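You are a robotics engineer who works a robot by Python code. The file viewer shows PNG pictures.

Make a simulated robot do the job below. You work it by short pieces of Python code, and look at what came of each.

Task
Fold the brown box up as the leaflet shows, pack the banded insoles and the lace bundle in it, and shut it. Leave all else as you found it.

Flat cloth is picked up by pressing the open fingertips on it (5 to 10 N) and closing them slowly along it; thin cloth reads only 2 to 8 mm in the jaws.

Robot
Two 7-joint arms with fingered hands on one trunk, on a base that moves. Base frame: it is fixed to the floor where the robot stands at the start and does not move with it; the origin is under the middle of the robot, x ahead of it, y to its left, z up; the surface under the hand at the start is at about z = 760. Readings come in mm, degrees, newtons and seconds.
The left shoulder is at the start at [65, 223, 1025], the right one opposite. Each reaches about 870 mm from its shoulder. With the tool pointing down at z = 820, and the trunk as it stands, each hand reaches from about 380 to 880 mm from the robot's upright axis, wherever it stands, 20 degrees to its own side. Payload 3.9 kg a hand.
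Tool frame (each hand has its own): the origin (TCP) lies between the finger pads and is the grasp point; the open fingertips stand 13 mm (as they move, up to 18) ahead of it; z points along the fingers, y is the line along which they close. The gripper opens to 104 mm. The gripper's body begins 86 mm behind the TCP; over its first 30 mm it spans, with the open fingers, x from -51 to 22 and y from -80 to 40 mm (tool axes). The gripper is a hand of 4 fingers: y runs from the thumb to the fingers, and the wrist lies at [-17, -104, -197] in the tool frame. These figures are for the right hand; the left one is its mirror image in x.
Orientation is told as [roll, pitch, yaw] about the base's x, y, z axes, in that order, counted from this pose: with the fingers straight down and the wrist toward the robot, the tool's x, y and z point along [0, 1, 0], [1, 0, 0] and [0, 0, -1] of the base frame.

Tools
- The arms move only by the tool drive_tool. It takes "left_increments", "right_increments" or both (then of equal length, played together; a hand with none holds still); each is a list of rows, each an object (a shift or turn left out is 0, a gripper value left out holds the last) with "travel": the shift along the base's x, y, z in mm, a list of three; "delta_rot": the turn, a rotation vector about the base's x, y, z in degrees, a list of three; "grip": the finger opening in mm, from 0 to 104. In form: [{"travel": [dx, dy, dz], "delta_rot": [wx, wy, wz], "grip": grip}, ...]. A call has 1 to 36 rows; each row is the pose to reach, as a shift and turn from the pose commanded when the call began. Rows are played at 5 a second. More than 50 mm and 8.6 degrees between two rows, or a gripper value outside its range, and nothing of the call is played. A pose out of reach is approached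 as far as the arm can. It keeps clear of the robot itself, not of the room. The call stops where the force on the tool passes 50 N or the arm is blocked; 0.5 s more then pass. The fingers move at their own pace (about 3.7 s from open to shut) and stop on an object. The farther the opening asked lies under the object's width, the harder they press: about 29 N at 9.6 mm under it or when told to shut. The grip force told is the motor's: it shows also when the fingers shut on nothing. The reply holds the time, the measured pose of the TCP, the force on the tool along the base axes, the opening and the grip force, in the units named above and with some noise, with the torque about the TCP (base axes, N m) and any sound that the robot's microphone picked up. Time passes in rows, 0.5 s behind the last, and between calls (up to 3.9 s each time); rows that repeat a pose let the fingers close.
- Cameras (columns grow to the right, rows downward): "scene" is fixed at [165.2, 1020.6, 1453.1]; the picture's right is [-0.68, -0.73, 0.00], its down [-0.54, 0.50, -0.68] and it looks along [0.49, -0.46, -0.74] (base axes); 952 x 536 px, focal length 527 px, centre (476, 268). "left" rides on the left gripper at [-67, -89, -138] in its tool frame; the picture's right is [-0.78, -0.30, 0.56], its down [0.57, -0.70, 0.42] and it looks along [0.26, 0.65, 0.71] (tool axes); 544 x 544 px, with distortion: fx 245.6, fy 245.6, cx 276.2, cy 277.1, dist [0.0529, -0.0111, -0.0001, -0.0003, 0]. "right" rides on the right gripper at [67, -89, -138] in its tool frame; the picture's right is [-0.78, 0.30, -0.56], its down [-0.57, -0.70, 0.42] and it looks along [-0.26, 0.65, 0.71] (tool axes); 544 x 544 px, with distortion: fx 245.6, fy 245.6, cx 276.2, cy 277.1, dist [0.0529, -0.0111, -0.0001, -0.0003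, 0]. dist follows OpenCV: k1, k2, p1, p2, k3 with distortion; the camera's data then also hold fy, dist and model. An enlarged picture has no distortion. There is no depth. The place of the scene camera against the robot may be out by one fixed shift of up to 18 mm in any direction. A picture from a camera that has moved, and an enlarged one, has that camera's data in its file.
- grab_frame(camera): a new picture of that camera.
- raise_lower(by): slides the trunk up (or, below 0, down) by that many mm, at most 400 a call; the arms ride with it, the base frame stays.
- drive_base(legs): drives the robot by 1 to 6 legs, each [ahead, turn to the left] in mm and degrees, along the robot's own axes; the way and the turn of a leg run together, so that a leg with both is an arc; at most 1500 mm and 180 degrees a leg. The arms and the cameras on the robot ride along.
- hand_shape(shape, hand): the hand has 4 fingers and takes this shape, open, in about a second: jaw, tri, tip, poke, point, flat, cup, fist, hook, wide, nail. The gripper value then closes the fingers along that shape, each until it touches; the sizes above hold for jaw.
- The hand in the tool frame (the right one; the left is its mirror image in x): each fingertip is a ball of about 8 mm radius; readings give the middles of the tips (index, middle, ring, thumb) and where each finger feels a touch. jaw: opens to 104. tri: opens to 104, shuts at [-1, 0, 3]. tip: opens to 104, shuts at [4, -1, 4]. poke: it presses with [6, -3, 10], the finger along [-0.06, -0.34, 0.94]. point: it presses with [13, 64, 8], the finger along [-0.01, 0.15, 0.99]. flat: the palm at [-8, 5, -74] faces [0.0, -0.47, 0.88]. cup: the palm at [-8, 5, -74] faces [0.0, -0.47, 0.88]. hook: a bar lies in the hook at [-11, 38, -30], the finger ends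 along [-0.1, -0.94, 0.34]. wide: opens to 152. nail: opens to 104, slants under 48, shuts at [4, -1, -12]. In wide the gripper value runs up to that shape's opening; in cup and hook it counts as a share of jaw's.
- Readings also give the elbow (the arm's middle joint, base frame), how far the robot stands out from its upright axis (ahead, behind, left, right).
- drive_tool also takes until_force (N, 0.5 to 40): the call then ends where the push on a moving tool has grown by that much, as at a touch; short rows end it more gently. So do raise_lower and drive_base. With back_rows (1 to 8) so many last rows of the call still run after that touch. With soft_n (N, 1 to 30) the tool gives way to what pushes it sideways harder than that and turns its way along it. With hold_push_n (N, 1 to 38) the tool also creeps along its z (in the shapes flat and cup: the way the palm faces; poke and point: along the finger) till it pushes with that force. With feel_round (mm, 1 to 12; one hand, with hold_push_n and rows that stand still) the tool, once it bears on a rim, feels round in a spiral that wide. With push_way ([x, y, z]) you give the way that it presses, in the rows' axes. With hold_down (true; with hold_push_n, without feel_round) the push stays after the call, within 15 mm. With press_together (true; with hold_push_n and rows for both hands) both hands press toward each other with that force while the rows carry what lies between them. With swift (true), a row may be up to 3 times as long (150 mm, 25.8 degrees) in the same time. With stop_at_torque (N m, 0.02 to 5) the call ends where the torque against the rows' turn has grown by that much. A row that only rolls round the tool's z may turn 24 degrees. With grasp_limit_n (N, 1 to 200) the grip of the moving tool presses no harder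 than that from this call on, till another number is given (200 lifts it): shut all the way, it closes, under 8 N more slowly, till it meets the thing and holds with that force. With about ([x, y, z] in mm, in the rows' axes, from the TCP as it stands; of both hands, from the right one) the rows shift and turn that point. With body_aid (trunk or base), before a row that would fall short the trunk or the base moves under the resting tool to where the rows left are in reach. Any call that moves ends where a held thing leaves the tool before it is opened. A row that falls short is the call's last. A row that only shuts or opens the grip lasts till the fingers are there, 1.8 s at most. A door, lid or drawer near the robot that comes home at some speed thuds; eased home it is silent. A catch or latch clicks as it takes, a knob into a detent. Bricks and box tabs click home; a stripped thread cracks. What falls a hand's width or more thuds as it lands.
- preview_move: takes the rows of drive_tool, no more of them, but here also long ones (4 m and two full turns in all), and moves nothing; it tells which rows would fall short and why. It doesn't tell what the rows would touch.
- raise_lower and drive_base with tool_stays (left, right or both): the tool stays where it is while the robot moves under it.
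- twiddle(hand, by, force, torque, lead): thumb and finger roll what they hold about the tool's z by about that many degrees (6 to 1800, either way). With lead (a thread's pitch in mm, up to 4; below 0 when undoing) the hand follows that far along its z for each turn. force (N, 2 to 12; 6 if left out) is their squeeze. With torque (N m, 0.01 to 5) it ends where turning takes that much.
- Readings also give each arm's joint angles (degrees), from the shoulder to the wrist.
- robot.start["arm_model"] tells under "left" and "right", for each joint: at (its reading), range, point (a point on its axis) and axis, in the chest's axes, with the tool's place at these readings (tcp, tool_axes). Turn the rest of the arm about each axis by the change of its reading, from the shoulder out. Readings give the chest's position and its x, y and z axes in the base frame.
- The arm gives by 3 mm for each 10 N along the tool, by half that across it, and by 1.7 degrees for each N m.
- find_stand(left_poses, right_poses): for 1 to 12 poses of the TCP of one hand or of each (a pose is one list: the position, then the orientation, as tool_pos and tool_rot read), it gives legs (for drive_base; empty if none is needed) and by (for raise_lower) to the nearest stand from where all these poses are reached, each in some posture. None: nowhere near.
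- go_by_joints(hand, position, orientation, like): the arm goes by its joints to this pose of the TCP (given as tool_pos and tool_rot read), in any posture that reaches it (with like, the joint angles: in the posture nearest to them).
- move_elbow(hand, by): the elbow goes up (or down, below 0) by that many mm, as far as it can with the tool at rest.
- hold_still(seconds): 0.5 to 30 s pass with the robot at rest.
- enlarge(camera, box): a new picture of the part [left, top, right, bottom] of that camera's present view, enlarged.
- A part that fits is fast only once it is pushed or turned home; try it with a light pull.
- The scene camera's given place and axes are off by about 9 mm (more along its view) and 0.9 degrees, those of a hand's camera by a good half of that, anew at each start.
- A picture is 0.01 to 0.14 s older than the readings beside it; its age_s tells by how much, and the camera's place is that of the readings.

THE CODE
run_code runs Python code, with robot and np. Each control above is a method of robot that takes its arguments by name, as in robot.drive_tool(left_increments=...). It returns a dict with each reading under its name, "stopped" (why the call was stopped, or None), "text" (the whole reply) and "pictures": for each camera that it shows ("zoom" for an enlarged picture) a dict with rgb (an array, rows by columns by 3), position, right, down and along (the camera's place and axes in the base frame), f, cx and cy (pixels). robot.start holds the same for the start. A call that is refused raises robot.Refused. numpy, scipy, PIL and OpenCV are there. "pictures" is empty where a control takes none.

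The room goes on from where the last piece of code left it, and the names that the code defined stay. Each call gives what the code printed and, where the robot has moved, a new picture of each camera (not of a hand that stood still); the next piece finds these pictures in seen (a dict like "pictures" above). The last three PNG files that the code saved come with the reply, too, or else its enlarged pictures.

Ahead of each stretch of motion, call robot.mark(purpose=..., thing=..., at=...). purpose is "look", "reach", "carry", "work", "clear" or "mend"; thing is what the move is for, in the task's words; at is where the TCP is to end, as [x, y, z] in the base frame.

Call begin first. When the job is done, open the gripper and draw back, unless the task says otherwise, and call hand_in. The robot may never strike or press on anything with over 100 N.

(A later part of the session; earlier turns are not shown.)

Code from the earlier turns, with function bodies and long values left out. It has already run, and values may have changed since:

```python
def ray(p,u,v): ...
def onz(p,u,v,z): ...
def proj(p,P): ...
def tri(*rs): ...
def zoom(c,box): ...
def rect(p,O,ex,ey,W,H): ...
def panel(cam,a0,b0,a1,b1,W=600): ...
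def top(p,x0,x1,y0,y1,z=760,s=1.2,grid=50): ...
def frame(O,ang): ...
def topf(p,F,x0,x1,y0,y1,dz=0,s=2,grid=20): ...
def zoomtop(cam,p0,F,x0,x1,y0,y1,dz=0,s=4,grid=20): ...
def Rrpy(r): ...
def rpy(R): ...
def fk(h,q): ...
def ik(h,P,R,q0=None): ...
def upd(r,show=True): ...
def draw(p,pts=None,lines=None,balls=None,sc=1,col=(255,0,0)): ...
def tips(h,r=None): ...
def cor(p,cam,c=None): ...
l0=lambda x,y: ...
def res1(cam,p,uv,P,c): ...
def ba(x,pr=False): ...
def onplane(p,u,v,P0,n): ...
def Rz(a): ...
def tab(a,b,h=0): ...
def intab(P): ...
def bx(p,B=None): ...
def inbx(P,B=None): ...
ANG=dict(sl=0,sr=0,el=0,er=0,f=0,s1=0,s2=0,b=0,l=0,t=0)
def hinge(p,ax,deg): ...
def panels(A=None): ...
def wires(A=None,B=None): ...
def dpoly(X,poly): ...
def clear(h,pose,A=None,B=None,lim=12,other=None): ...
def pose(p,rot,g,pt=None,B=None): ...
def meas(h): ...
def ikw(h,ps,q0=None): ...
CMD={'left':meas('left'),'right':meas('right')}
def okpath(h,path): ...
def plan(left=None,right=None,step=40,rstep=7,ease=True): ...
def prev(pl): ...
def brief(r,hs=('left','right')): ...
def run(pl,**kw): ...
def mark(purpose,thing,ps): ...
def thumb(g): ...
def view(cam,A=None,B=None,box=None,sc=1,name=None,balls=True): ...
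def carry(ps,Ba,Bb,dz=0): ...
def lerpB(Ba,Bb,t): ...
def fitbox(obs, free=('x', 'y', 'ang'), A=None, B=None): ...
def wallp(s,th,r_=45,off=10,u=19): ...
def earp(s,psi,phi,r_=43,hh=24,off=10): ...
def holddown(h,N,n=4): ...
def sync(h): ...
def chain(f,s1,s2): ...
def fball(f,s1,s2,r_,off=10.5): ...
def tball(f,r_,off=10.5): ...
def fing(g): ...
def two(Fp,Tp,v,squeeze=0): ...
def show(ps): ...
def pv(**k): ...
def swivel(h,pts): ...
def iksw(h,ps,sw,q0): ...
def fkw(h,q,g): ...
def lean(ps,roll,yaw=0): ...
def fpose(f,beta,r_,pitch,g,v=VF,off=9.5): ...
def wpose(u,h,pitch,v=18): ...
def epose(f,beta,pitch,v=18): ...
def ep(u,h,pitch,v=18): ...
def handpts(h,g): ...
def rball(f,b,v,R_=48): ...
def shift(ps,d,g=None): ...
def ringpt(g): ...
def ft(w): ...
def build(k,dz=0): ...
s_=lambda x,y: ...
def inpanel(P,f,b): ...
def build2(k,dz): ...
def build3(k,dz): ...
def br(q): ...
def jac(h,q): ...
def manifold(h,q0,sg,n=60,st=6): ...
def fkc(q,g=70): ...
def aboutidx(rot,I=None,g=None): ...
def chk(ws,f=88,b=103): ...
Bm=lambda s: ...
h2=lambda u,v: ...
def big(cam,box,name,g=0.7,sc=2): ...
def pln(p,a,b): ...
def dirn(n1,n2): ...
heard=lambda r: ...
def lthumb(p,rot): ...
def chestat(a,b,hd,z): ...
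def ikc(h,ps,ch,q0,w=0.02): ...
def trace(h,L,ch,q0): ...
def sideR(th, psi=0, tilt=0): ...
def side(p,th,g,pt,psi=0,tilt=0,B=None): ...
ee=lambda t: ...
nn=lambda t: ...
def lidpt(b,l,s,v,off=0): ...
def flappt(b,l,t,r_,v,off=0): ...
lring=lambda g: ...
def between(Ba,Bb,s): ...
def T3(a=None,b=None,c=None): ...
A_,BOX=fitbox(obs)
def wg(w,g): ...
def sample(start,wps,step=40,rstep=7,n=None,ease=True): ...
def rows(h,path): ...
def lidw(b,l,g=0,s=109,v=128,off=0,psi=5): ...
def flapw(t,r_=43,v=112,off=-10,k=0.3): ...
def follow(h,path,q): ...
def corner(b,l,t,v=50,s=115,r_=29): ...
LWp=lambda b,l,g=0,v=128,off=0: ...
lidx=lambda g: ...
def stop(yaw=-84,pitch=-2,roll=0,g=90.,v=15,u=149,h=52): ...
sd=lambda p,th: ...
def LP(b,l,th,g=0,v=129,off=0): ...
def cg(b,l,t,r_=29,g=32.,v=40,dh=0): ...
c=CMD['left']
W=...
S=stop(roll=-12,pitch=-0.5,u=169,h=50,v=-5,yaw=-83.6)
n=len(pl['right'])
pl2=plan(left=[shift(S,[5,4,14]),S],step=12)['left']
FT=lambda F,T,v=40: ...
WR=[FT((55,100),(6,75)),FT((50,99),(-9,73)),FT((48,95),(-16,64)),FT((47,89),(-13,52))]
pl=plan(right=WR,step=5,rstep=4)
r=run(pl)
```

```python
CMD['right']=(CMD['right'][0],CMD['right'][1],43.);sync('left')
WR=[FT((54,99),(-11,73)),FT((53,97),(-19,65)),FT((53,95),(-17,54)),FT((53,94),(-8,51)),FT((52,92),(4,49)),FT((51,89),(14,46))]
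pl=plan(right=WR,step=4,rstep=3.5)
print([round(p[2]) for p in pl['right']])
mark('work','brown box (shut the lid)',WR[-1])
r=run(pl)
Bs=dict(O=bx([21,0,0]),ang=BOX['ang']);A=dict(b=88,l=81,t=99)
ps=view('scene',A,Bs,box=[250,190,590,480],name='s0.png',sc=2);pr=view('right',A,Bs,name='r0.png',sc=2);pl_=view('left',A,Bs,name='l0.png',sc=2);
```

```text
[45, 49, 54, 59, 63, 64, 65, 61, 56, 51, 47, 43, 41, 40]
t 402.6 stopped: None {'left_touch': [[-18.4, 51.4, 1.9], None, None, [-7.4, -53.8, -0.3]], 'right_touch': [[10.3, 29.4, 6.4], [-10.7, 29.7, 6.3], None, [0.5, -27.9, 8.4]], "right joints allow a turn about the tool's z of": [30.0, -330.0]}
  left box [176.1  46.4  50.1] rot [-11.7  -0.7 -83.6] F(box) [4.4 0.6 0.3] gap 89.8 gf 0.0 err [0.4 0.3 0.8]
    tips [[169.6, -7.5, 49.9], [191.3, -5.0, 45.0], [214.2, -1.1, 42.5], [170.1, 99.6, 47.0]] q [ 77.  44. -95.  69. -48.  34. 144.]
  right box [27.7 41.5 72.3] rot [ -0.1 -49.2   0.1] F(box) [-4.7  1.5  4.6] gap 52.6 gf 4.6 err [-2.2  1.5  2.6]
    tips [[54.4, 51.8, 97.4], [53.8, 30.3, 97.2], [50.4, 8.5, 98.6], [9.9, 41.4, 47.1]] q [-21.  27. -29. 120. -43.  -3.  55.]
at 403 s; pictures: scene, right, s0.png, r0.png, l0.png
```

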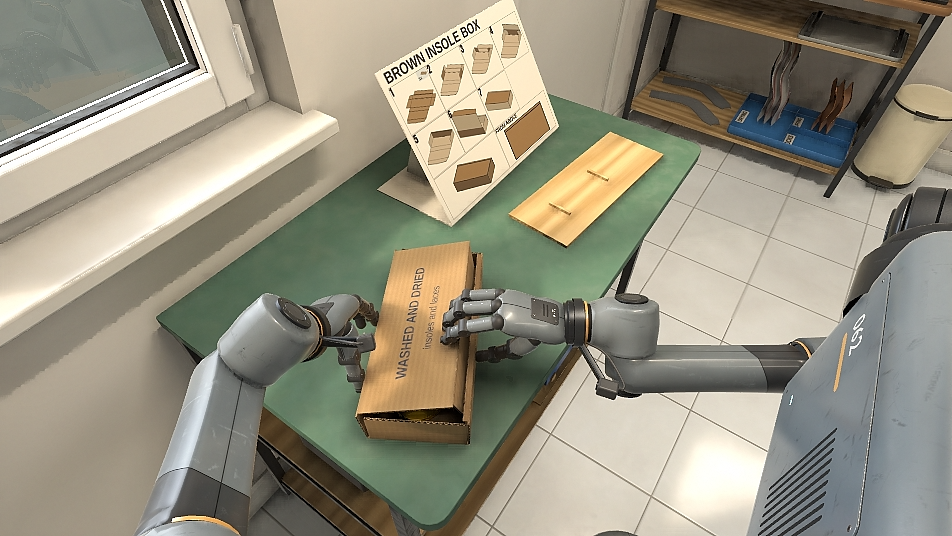

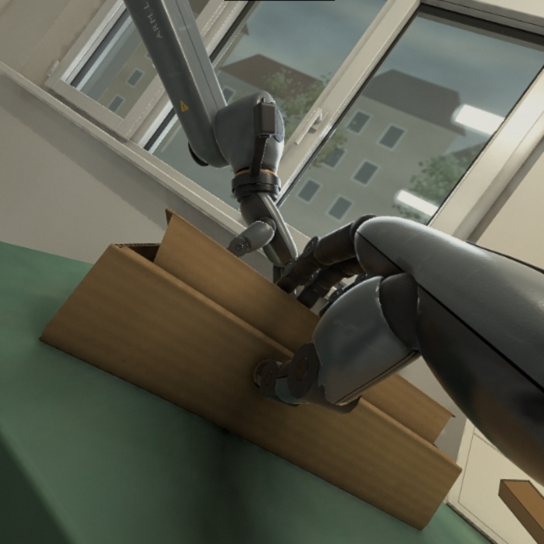

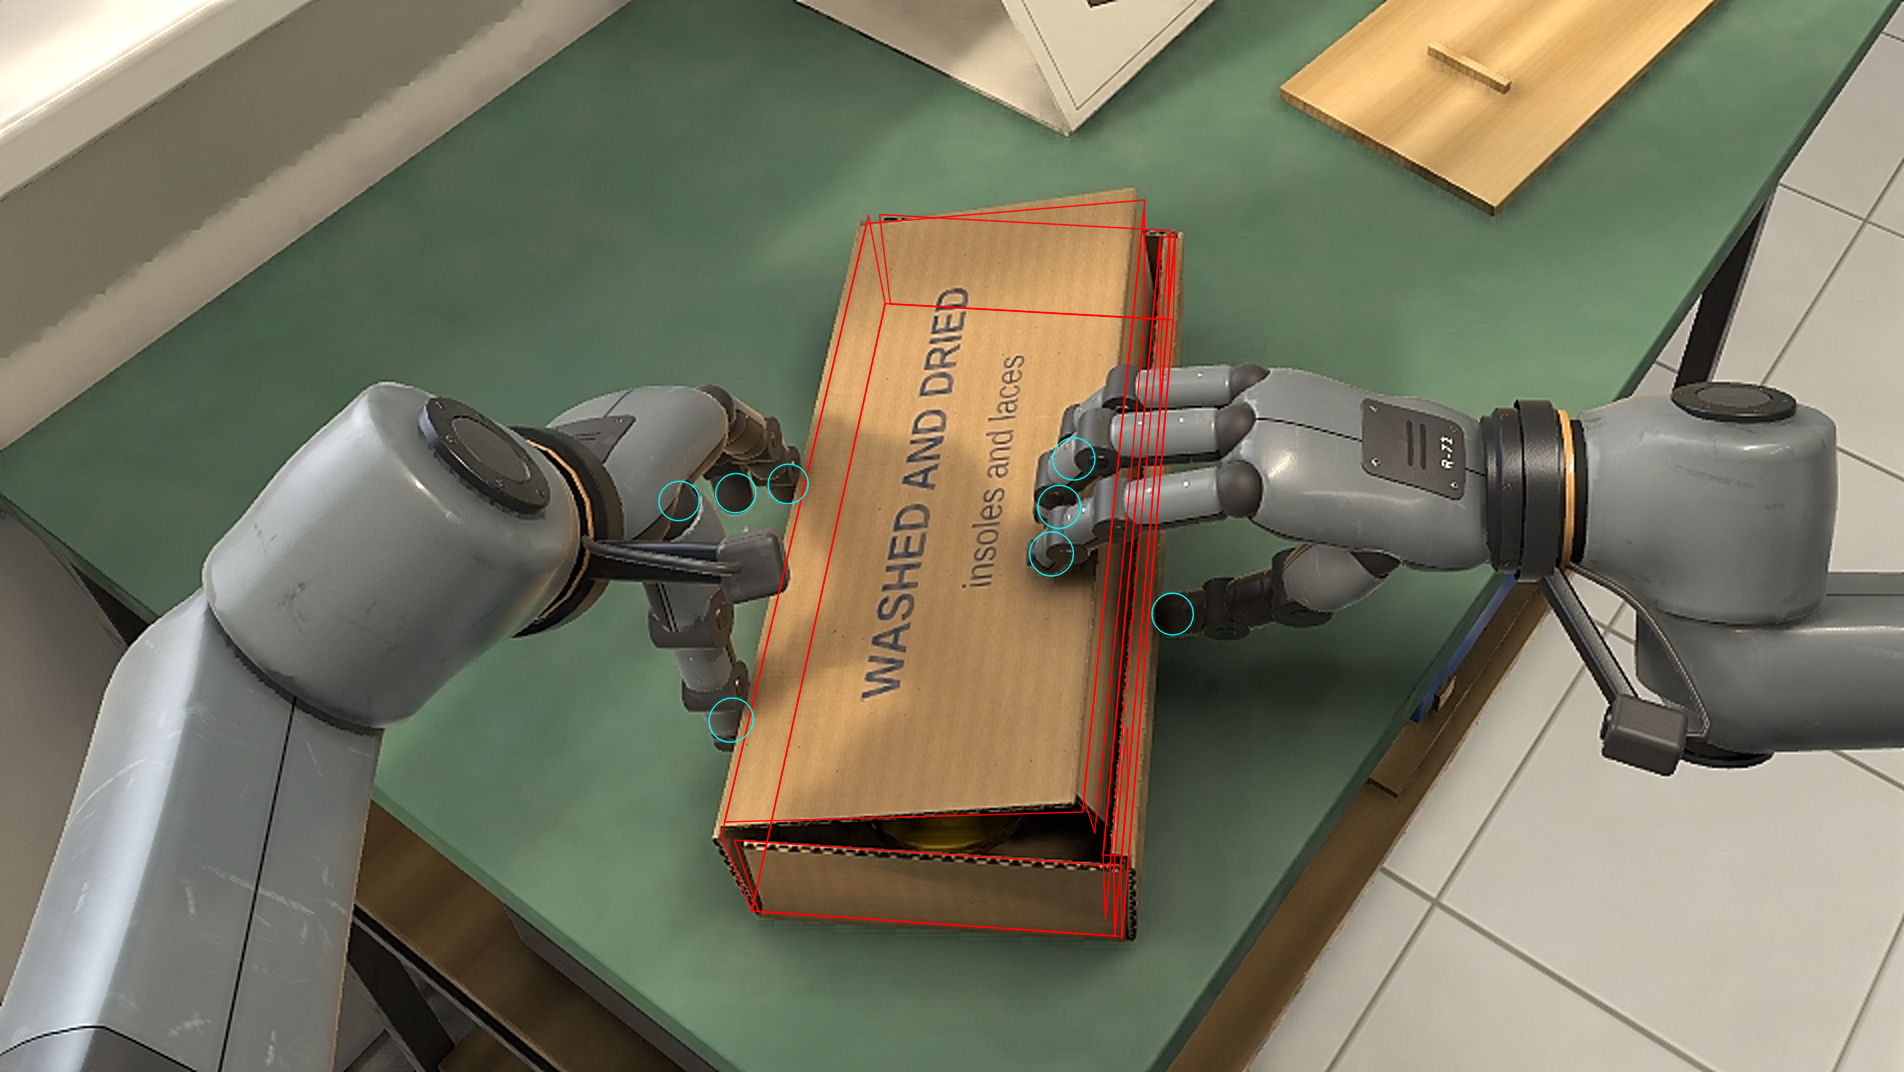

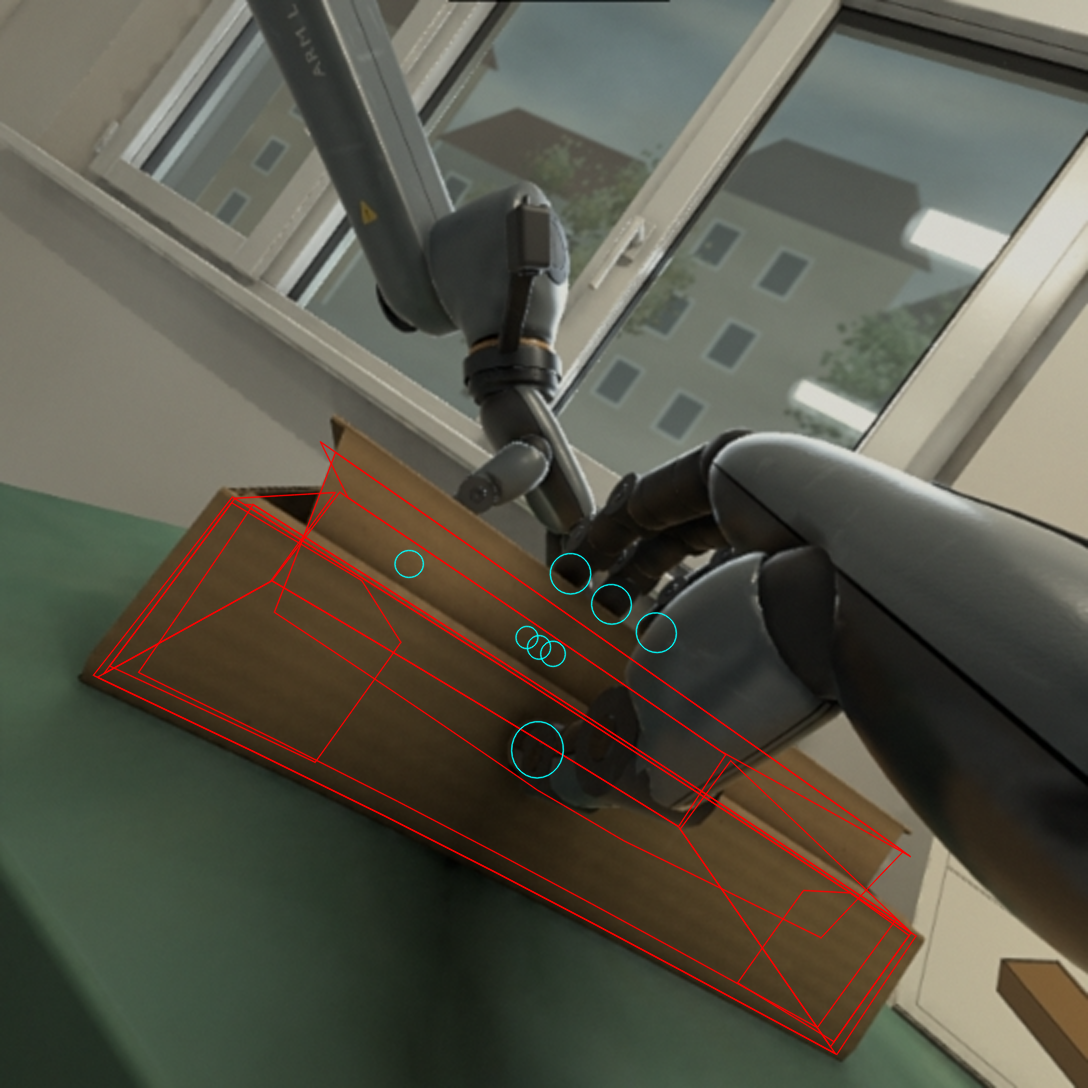

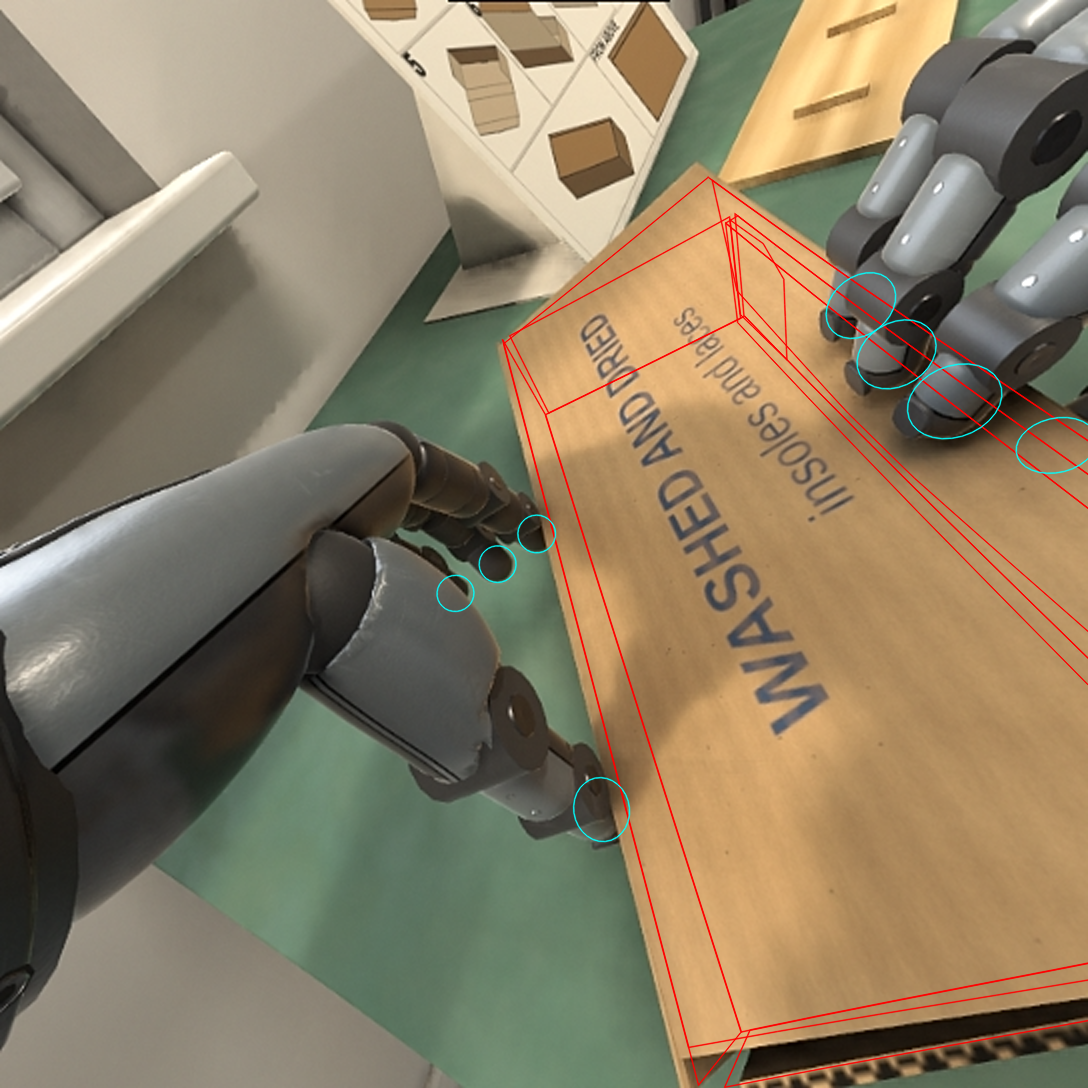

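```python
WR=[FT((55,85),(16,40)),FT((60,75),(17.5,33)),FT((64,65),(18,27))]
WR=[(p[0],p[1],46.) for p in WR]
for p in WR: print(show(p),clear('right',p,dict(b=90,l=90,t=90),dict(O=bx([24,0,0]),ang=BOX['ang']),lim=30))
CMD['right']=(CMD['right'][0],CMD['right'][1],46.)
mark('work','brown box (press the lid shut)',WR[-1])
r=run(plan(right=WR,step=3.5,rstep=3),until_force=18)
print(heard(r))
Bs=dict(O=bx([23.5,0,0]),ang=BOX['ang']);A=dict(b=90,l=90,t=90)
ps=view('scene',A,Bs,box=[250,190,590,480],name='s0.png',sc=2);pr=view('right',A,Bs,name='r0.png',sc=2);pl_=view('left',A,Bs,name='l0.png',sc=2);
```

```text
(array([32.9, 40. , 64.7]), array([ -0. , -49.1,   0. ]), 46.0) ['bottom-thumb 29', 'front-thumb -0', 'strip-thumb 13', 'inner-thumb 6', 'lid-index 15', 'flap-thumb 9']
(array([36.4, 40. , 56.4]), array([ -0. , -44.7,   0. ]), 46.0) ['bottom-thumb 22', 'front-thumb -2', 'strip-thumb 15', 'inner-thumb 5', 'lid-index 5', 'flap-thumb 7', 'table-thumb 23']
(array([38.8, 40. , 48.6]), array([ -0. , -39.6,   0. ]), 46.0) ['bottom-thumb 16', 'front-thumb -2', 'strip-thumb 17', 'inner-thumb 4', 'lid-index -5', 'flap-thumb 7', 'table-thumb 17']
t 405.1 stopped: None {'left_touch': [[-18.5, 52.0, 5.2], None, None, [-6.7, -53.9, 4.2]], 'right_touch': [[10.3, 31.9, 9.1], [-10.0, 35.3, 12.3], None, [0.4, -26.3, 7.0]], "right joints allow a turn about the tool's z of": [60.0, -330.0]}
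  left box [176.6  46.6  50. ] rot [-11.7  -0.6 -83.6] F(box) [ 4.  -0.3  0.7] gap 88.7 gf 0.1 err [1.  0.5 0.7]
    tips [[170.2, -7.4, 49.8], [191.9, -4.8, 44.8], [214.8, -0.9, 42.4], [170.0, 100.4, 46.6]] q [ 77.  44. -95.  69. -48.  34. 144.]
  right box [38.1 40.9 51. ] rot [ -0.2 -39.8   0.1] F(box) [-3.8 -1.5  5. ] gap 52.2 gf 5.2 err [-0.7  0.9  2.4]
    tips [[69.5, 50.7, 71.3], [69.0, 30.4, 72.2], [62.4, 8.3, 70.9], [16.5, 40.8, 29.0]] q [-10.  41. -38. 121. -36. -19.  62.]
[]
at 405 s; pictures: scene, right, s0.png, r0.png, l0.png
```

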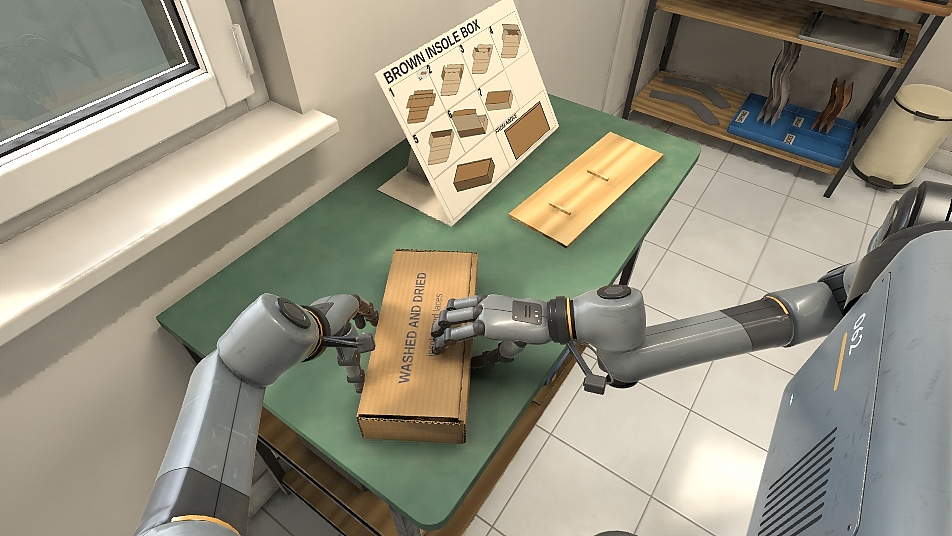

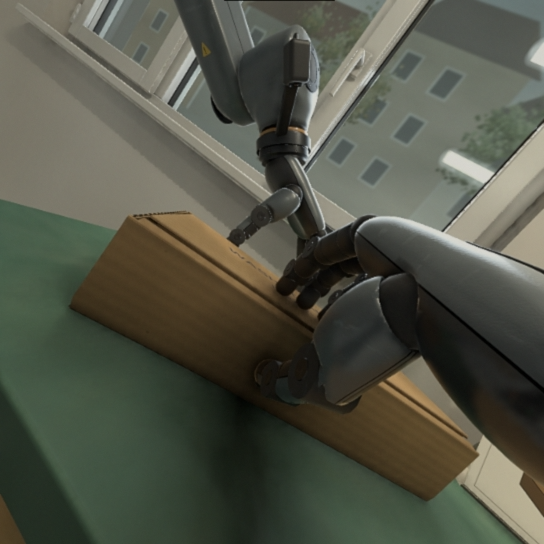

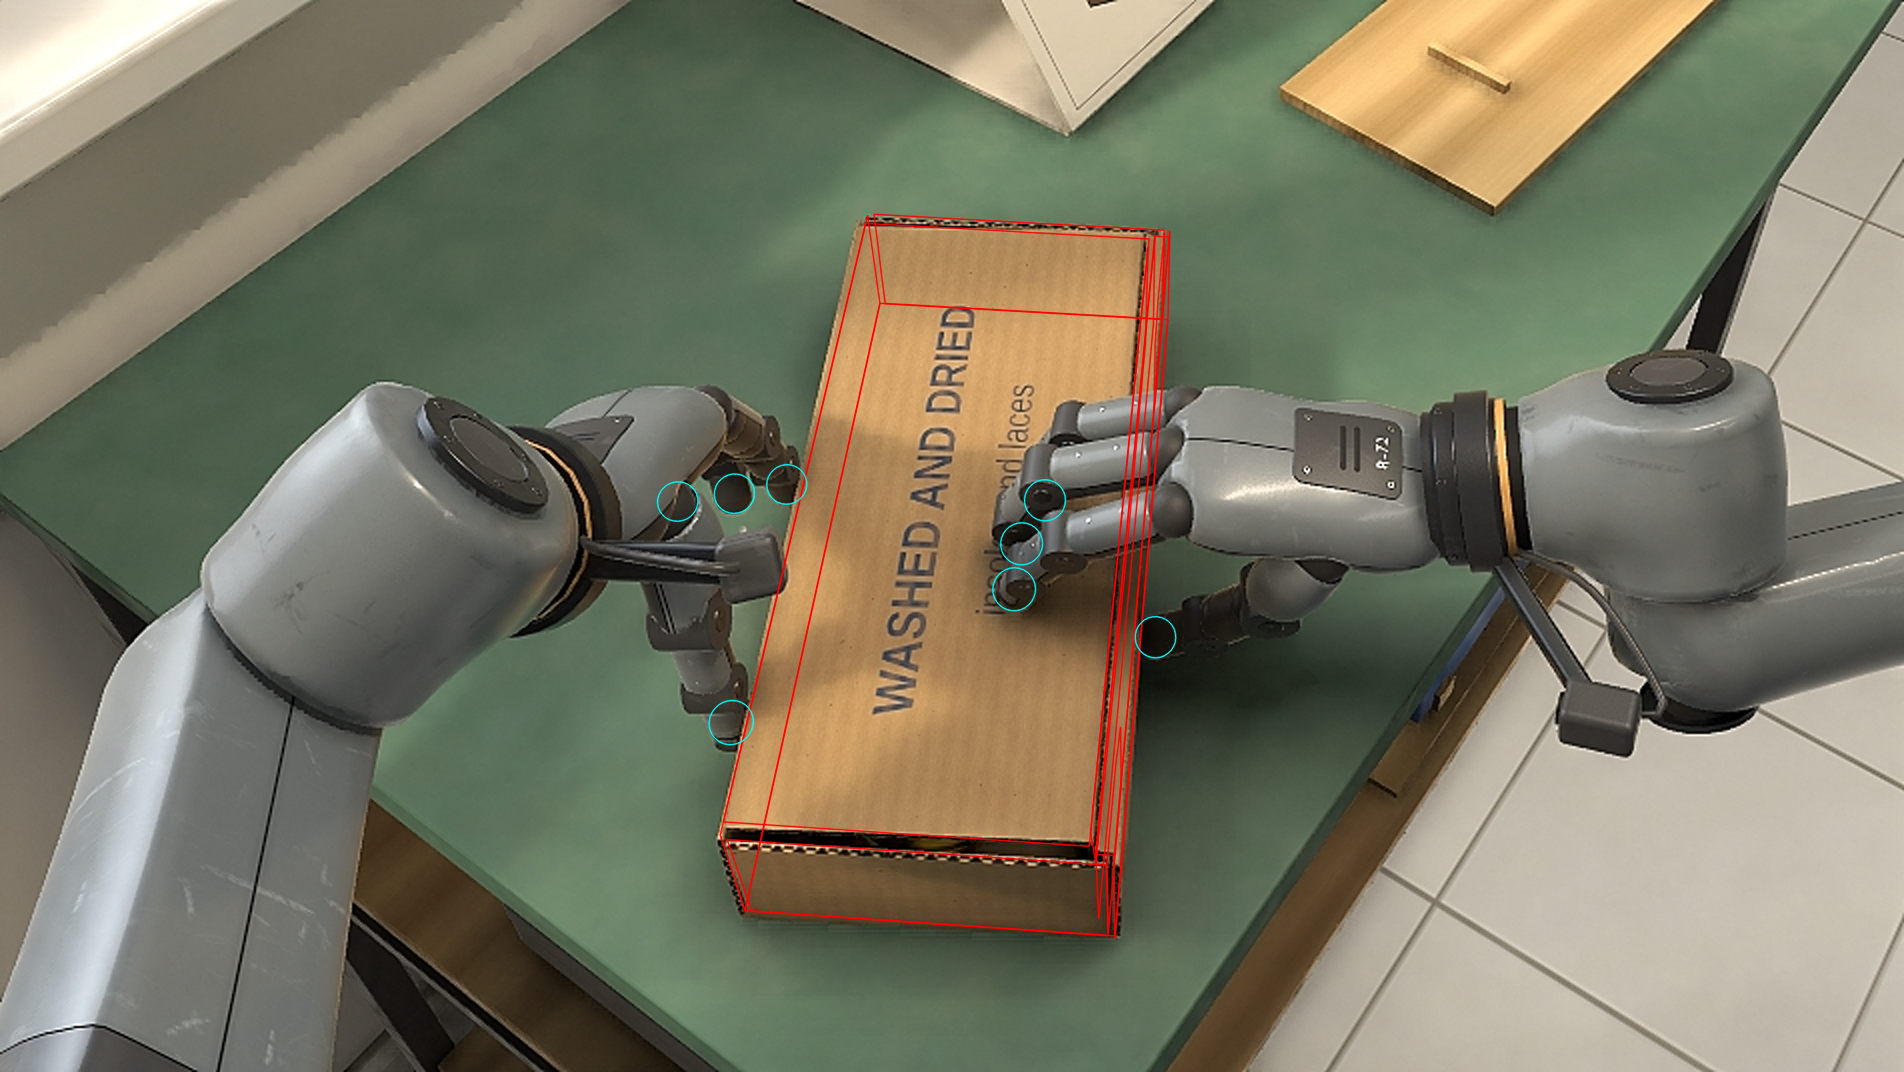

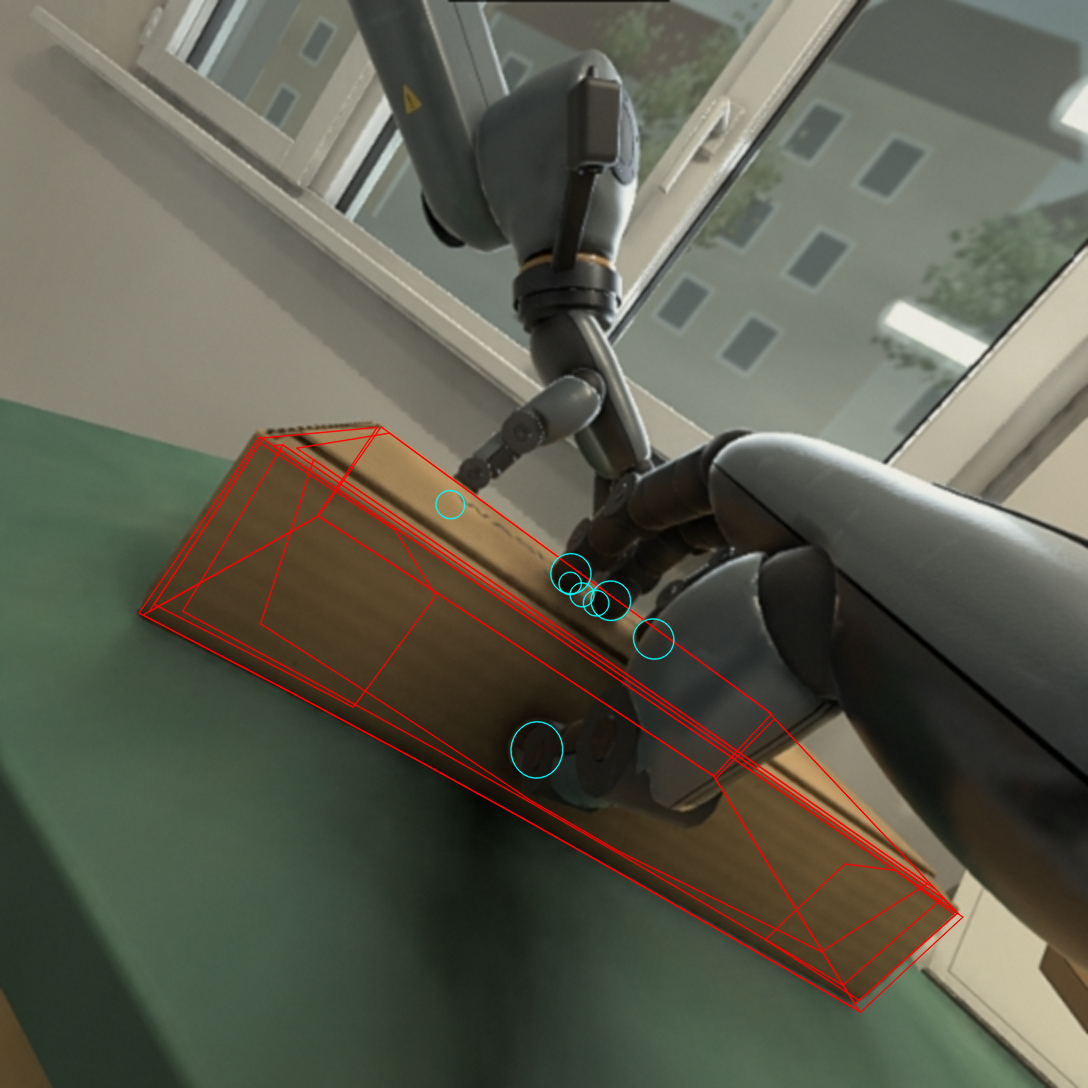

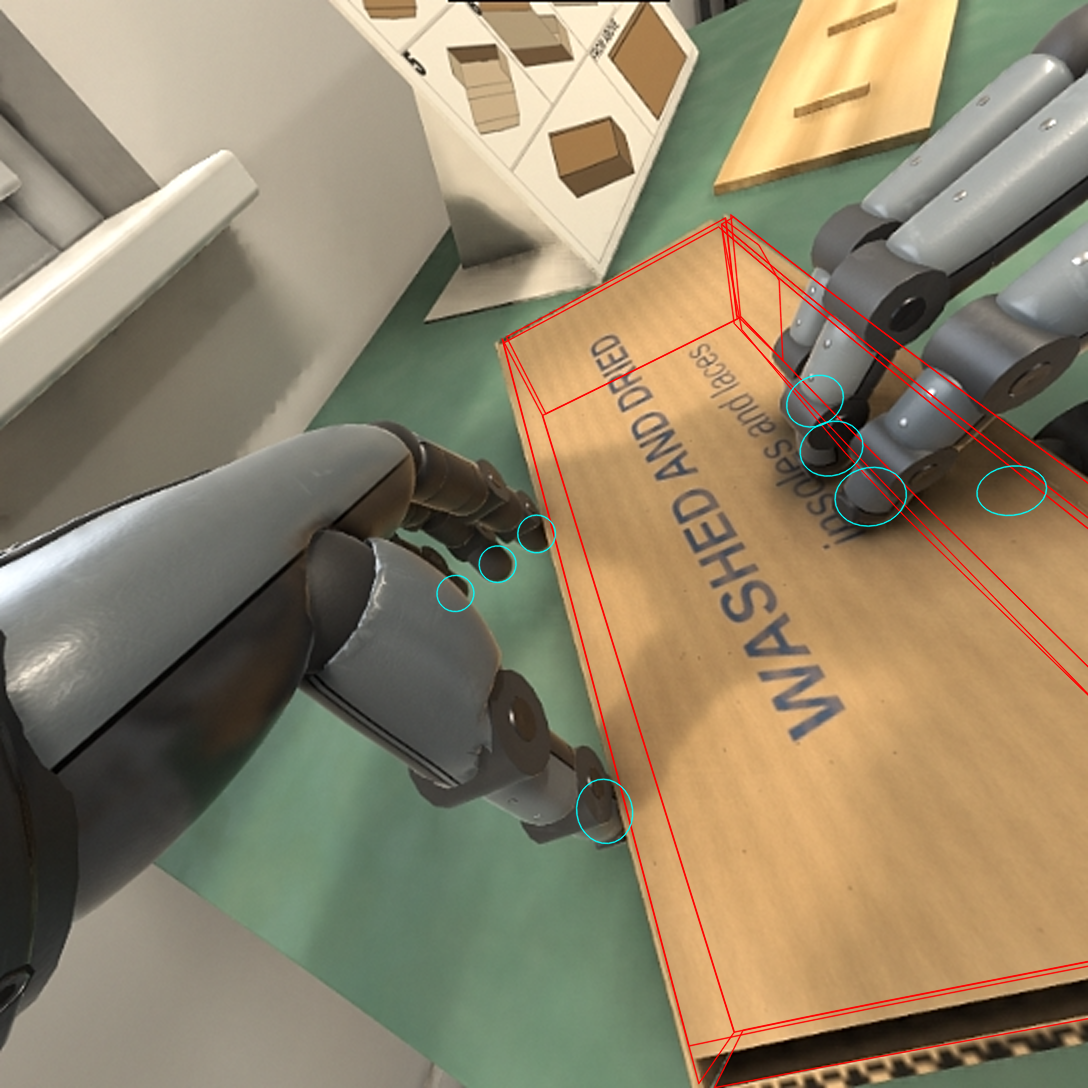

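```python
T=shift(CMD['right'],[0.5,0,-13])
mark('work','brown box (press the lid shut)',T)
r=run(plan(right=[T],step=2.5),until_force=14)
print(heard(r))
ps=view('scene',A,Bs,box=[310,220,540,470],name='s0.png',sc=2,balls=False);big('scene',[340,380,490,460],'z.png',g=0.9);big('right',[40,180,300,400],'z2.png',g=0.7);
```

```text
t 407.5 stopped: stopped in row 8 (right hand): the force on the tool changed by as much as was asked; the commanded pose now lies on the row's line, as far along as the tool got {'left_touch': [[-17.7, 51.2, 5.9], None, None, [-7.9, -52.7, 5.6]], 'right_touch': [[10.9, 31.3, 9.6], [-10.1, 35.9, 13.4], None, [0.2, -25.4, 7.4]], "right joints allow a turn about the tool's z of": [60.0, -330.0], 'heard': 'click', 'stopped in row 8 (right hand)': "the force on the tool changed by as much as was asked; the commanded pose now lies on the row's line, as far along as the tool got"}
  left box [177.3  48.5  50.4] rot [-11.6  -0.7 -83.7] F(box) [ 2.9  2.1 -0.3] gap 89.6 gf 0.1 err [1.7 2.4 1.1]
    tips [[170.6, -4.6, 49.3], [192.5, -2.9, 45.3], [215.4, 0.9, 42.9], [169.7, 98.7, 46.1]] q [ 77.  44. -95.  69. -48.  35. 143.]
  right box [37.7 41.9 46.8] rot [ -0.1 -40.3  -0. ] F(box) [-4.4 -2.3  4.5] gap 51.0 gf 5.0 err [0. 0. 0.]
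    tips [[67.1, 51.9, 66.4], [68.3, 31.4, 68.2], [61.7, 9.3, 66.9], [17.3, 42.0, 24.7]] q [-11.  39. -38. 120. -37. -17.  62.]
['heard: click']
at 408 s; pictures: scene, right, s0.png, z.png, z2.png
```

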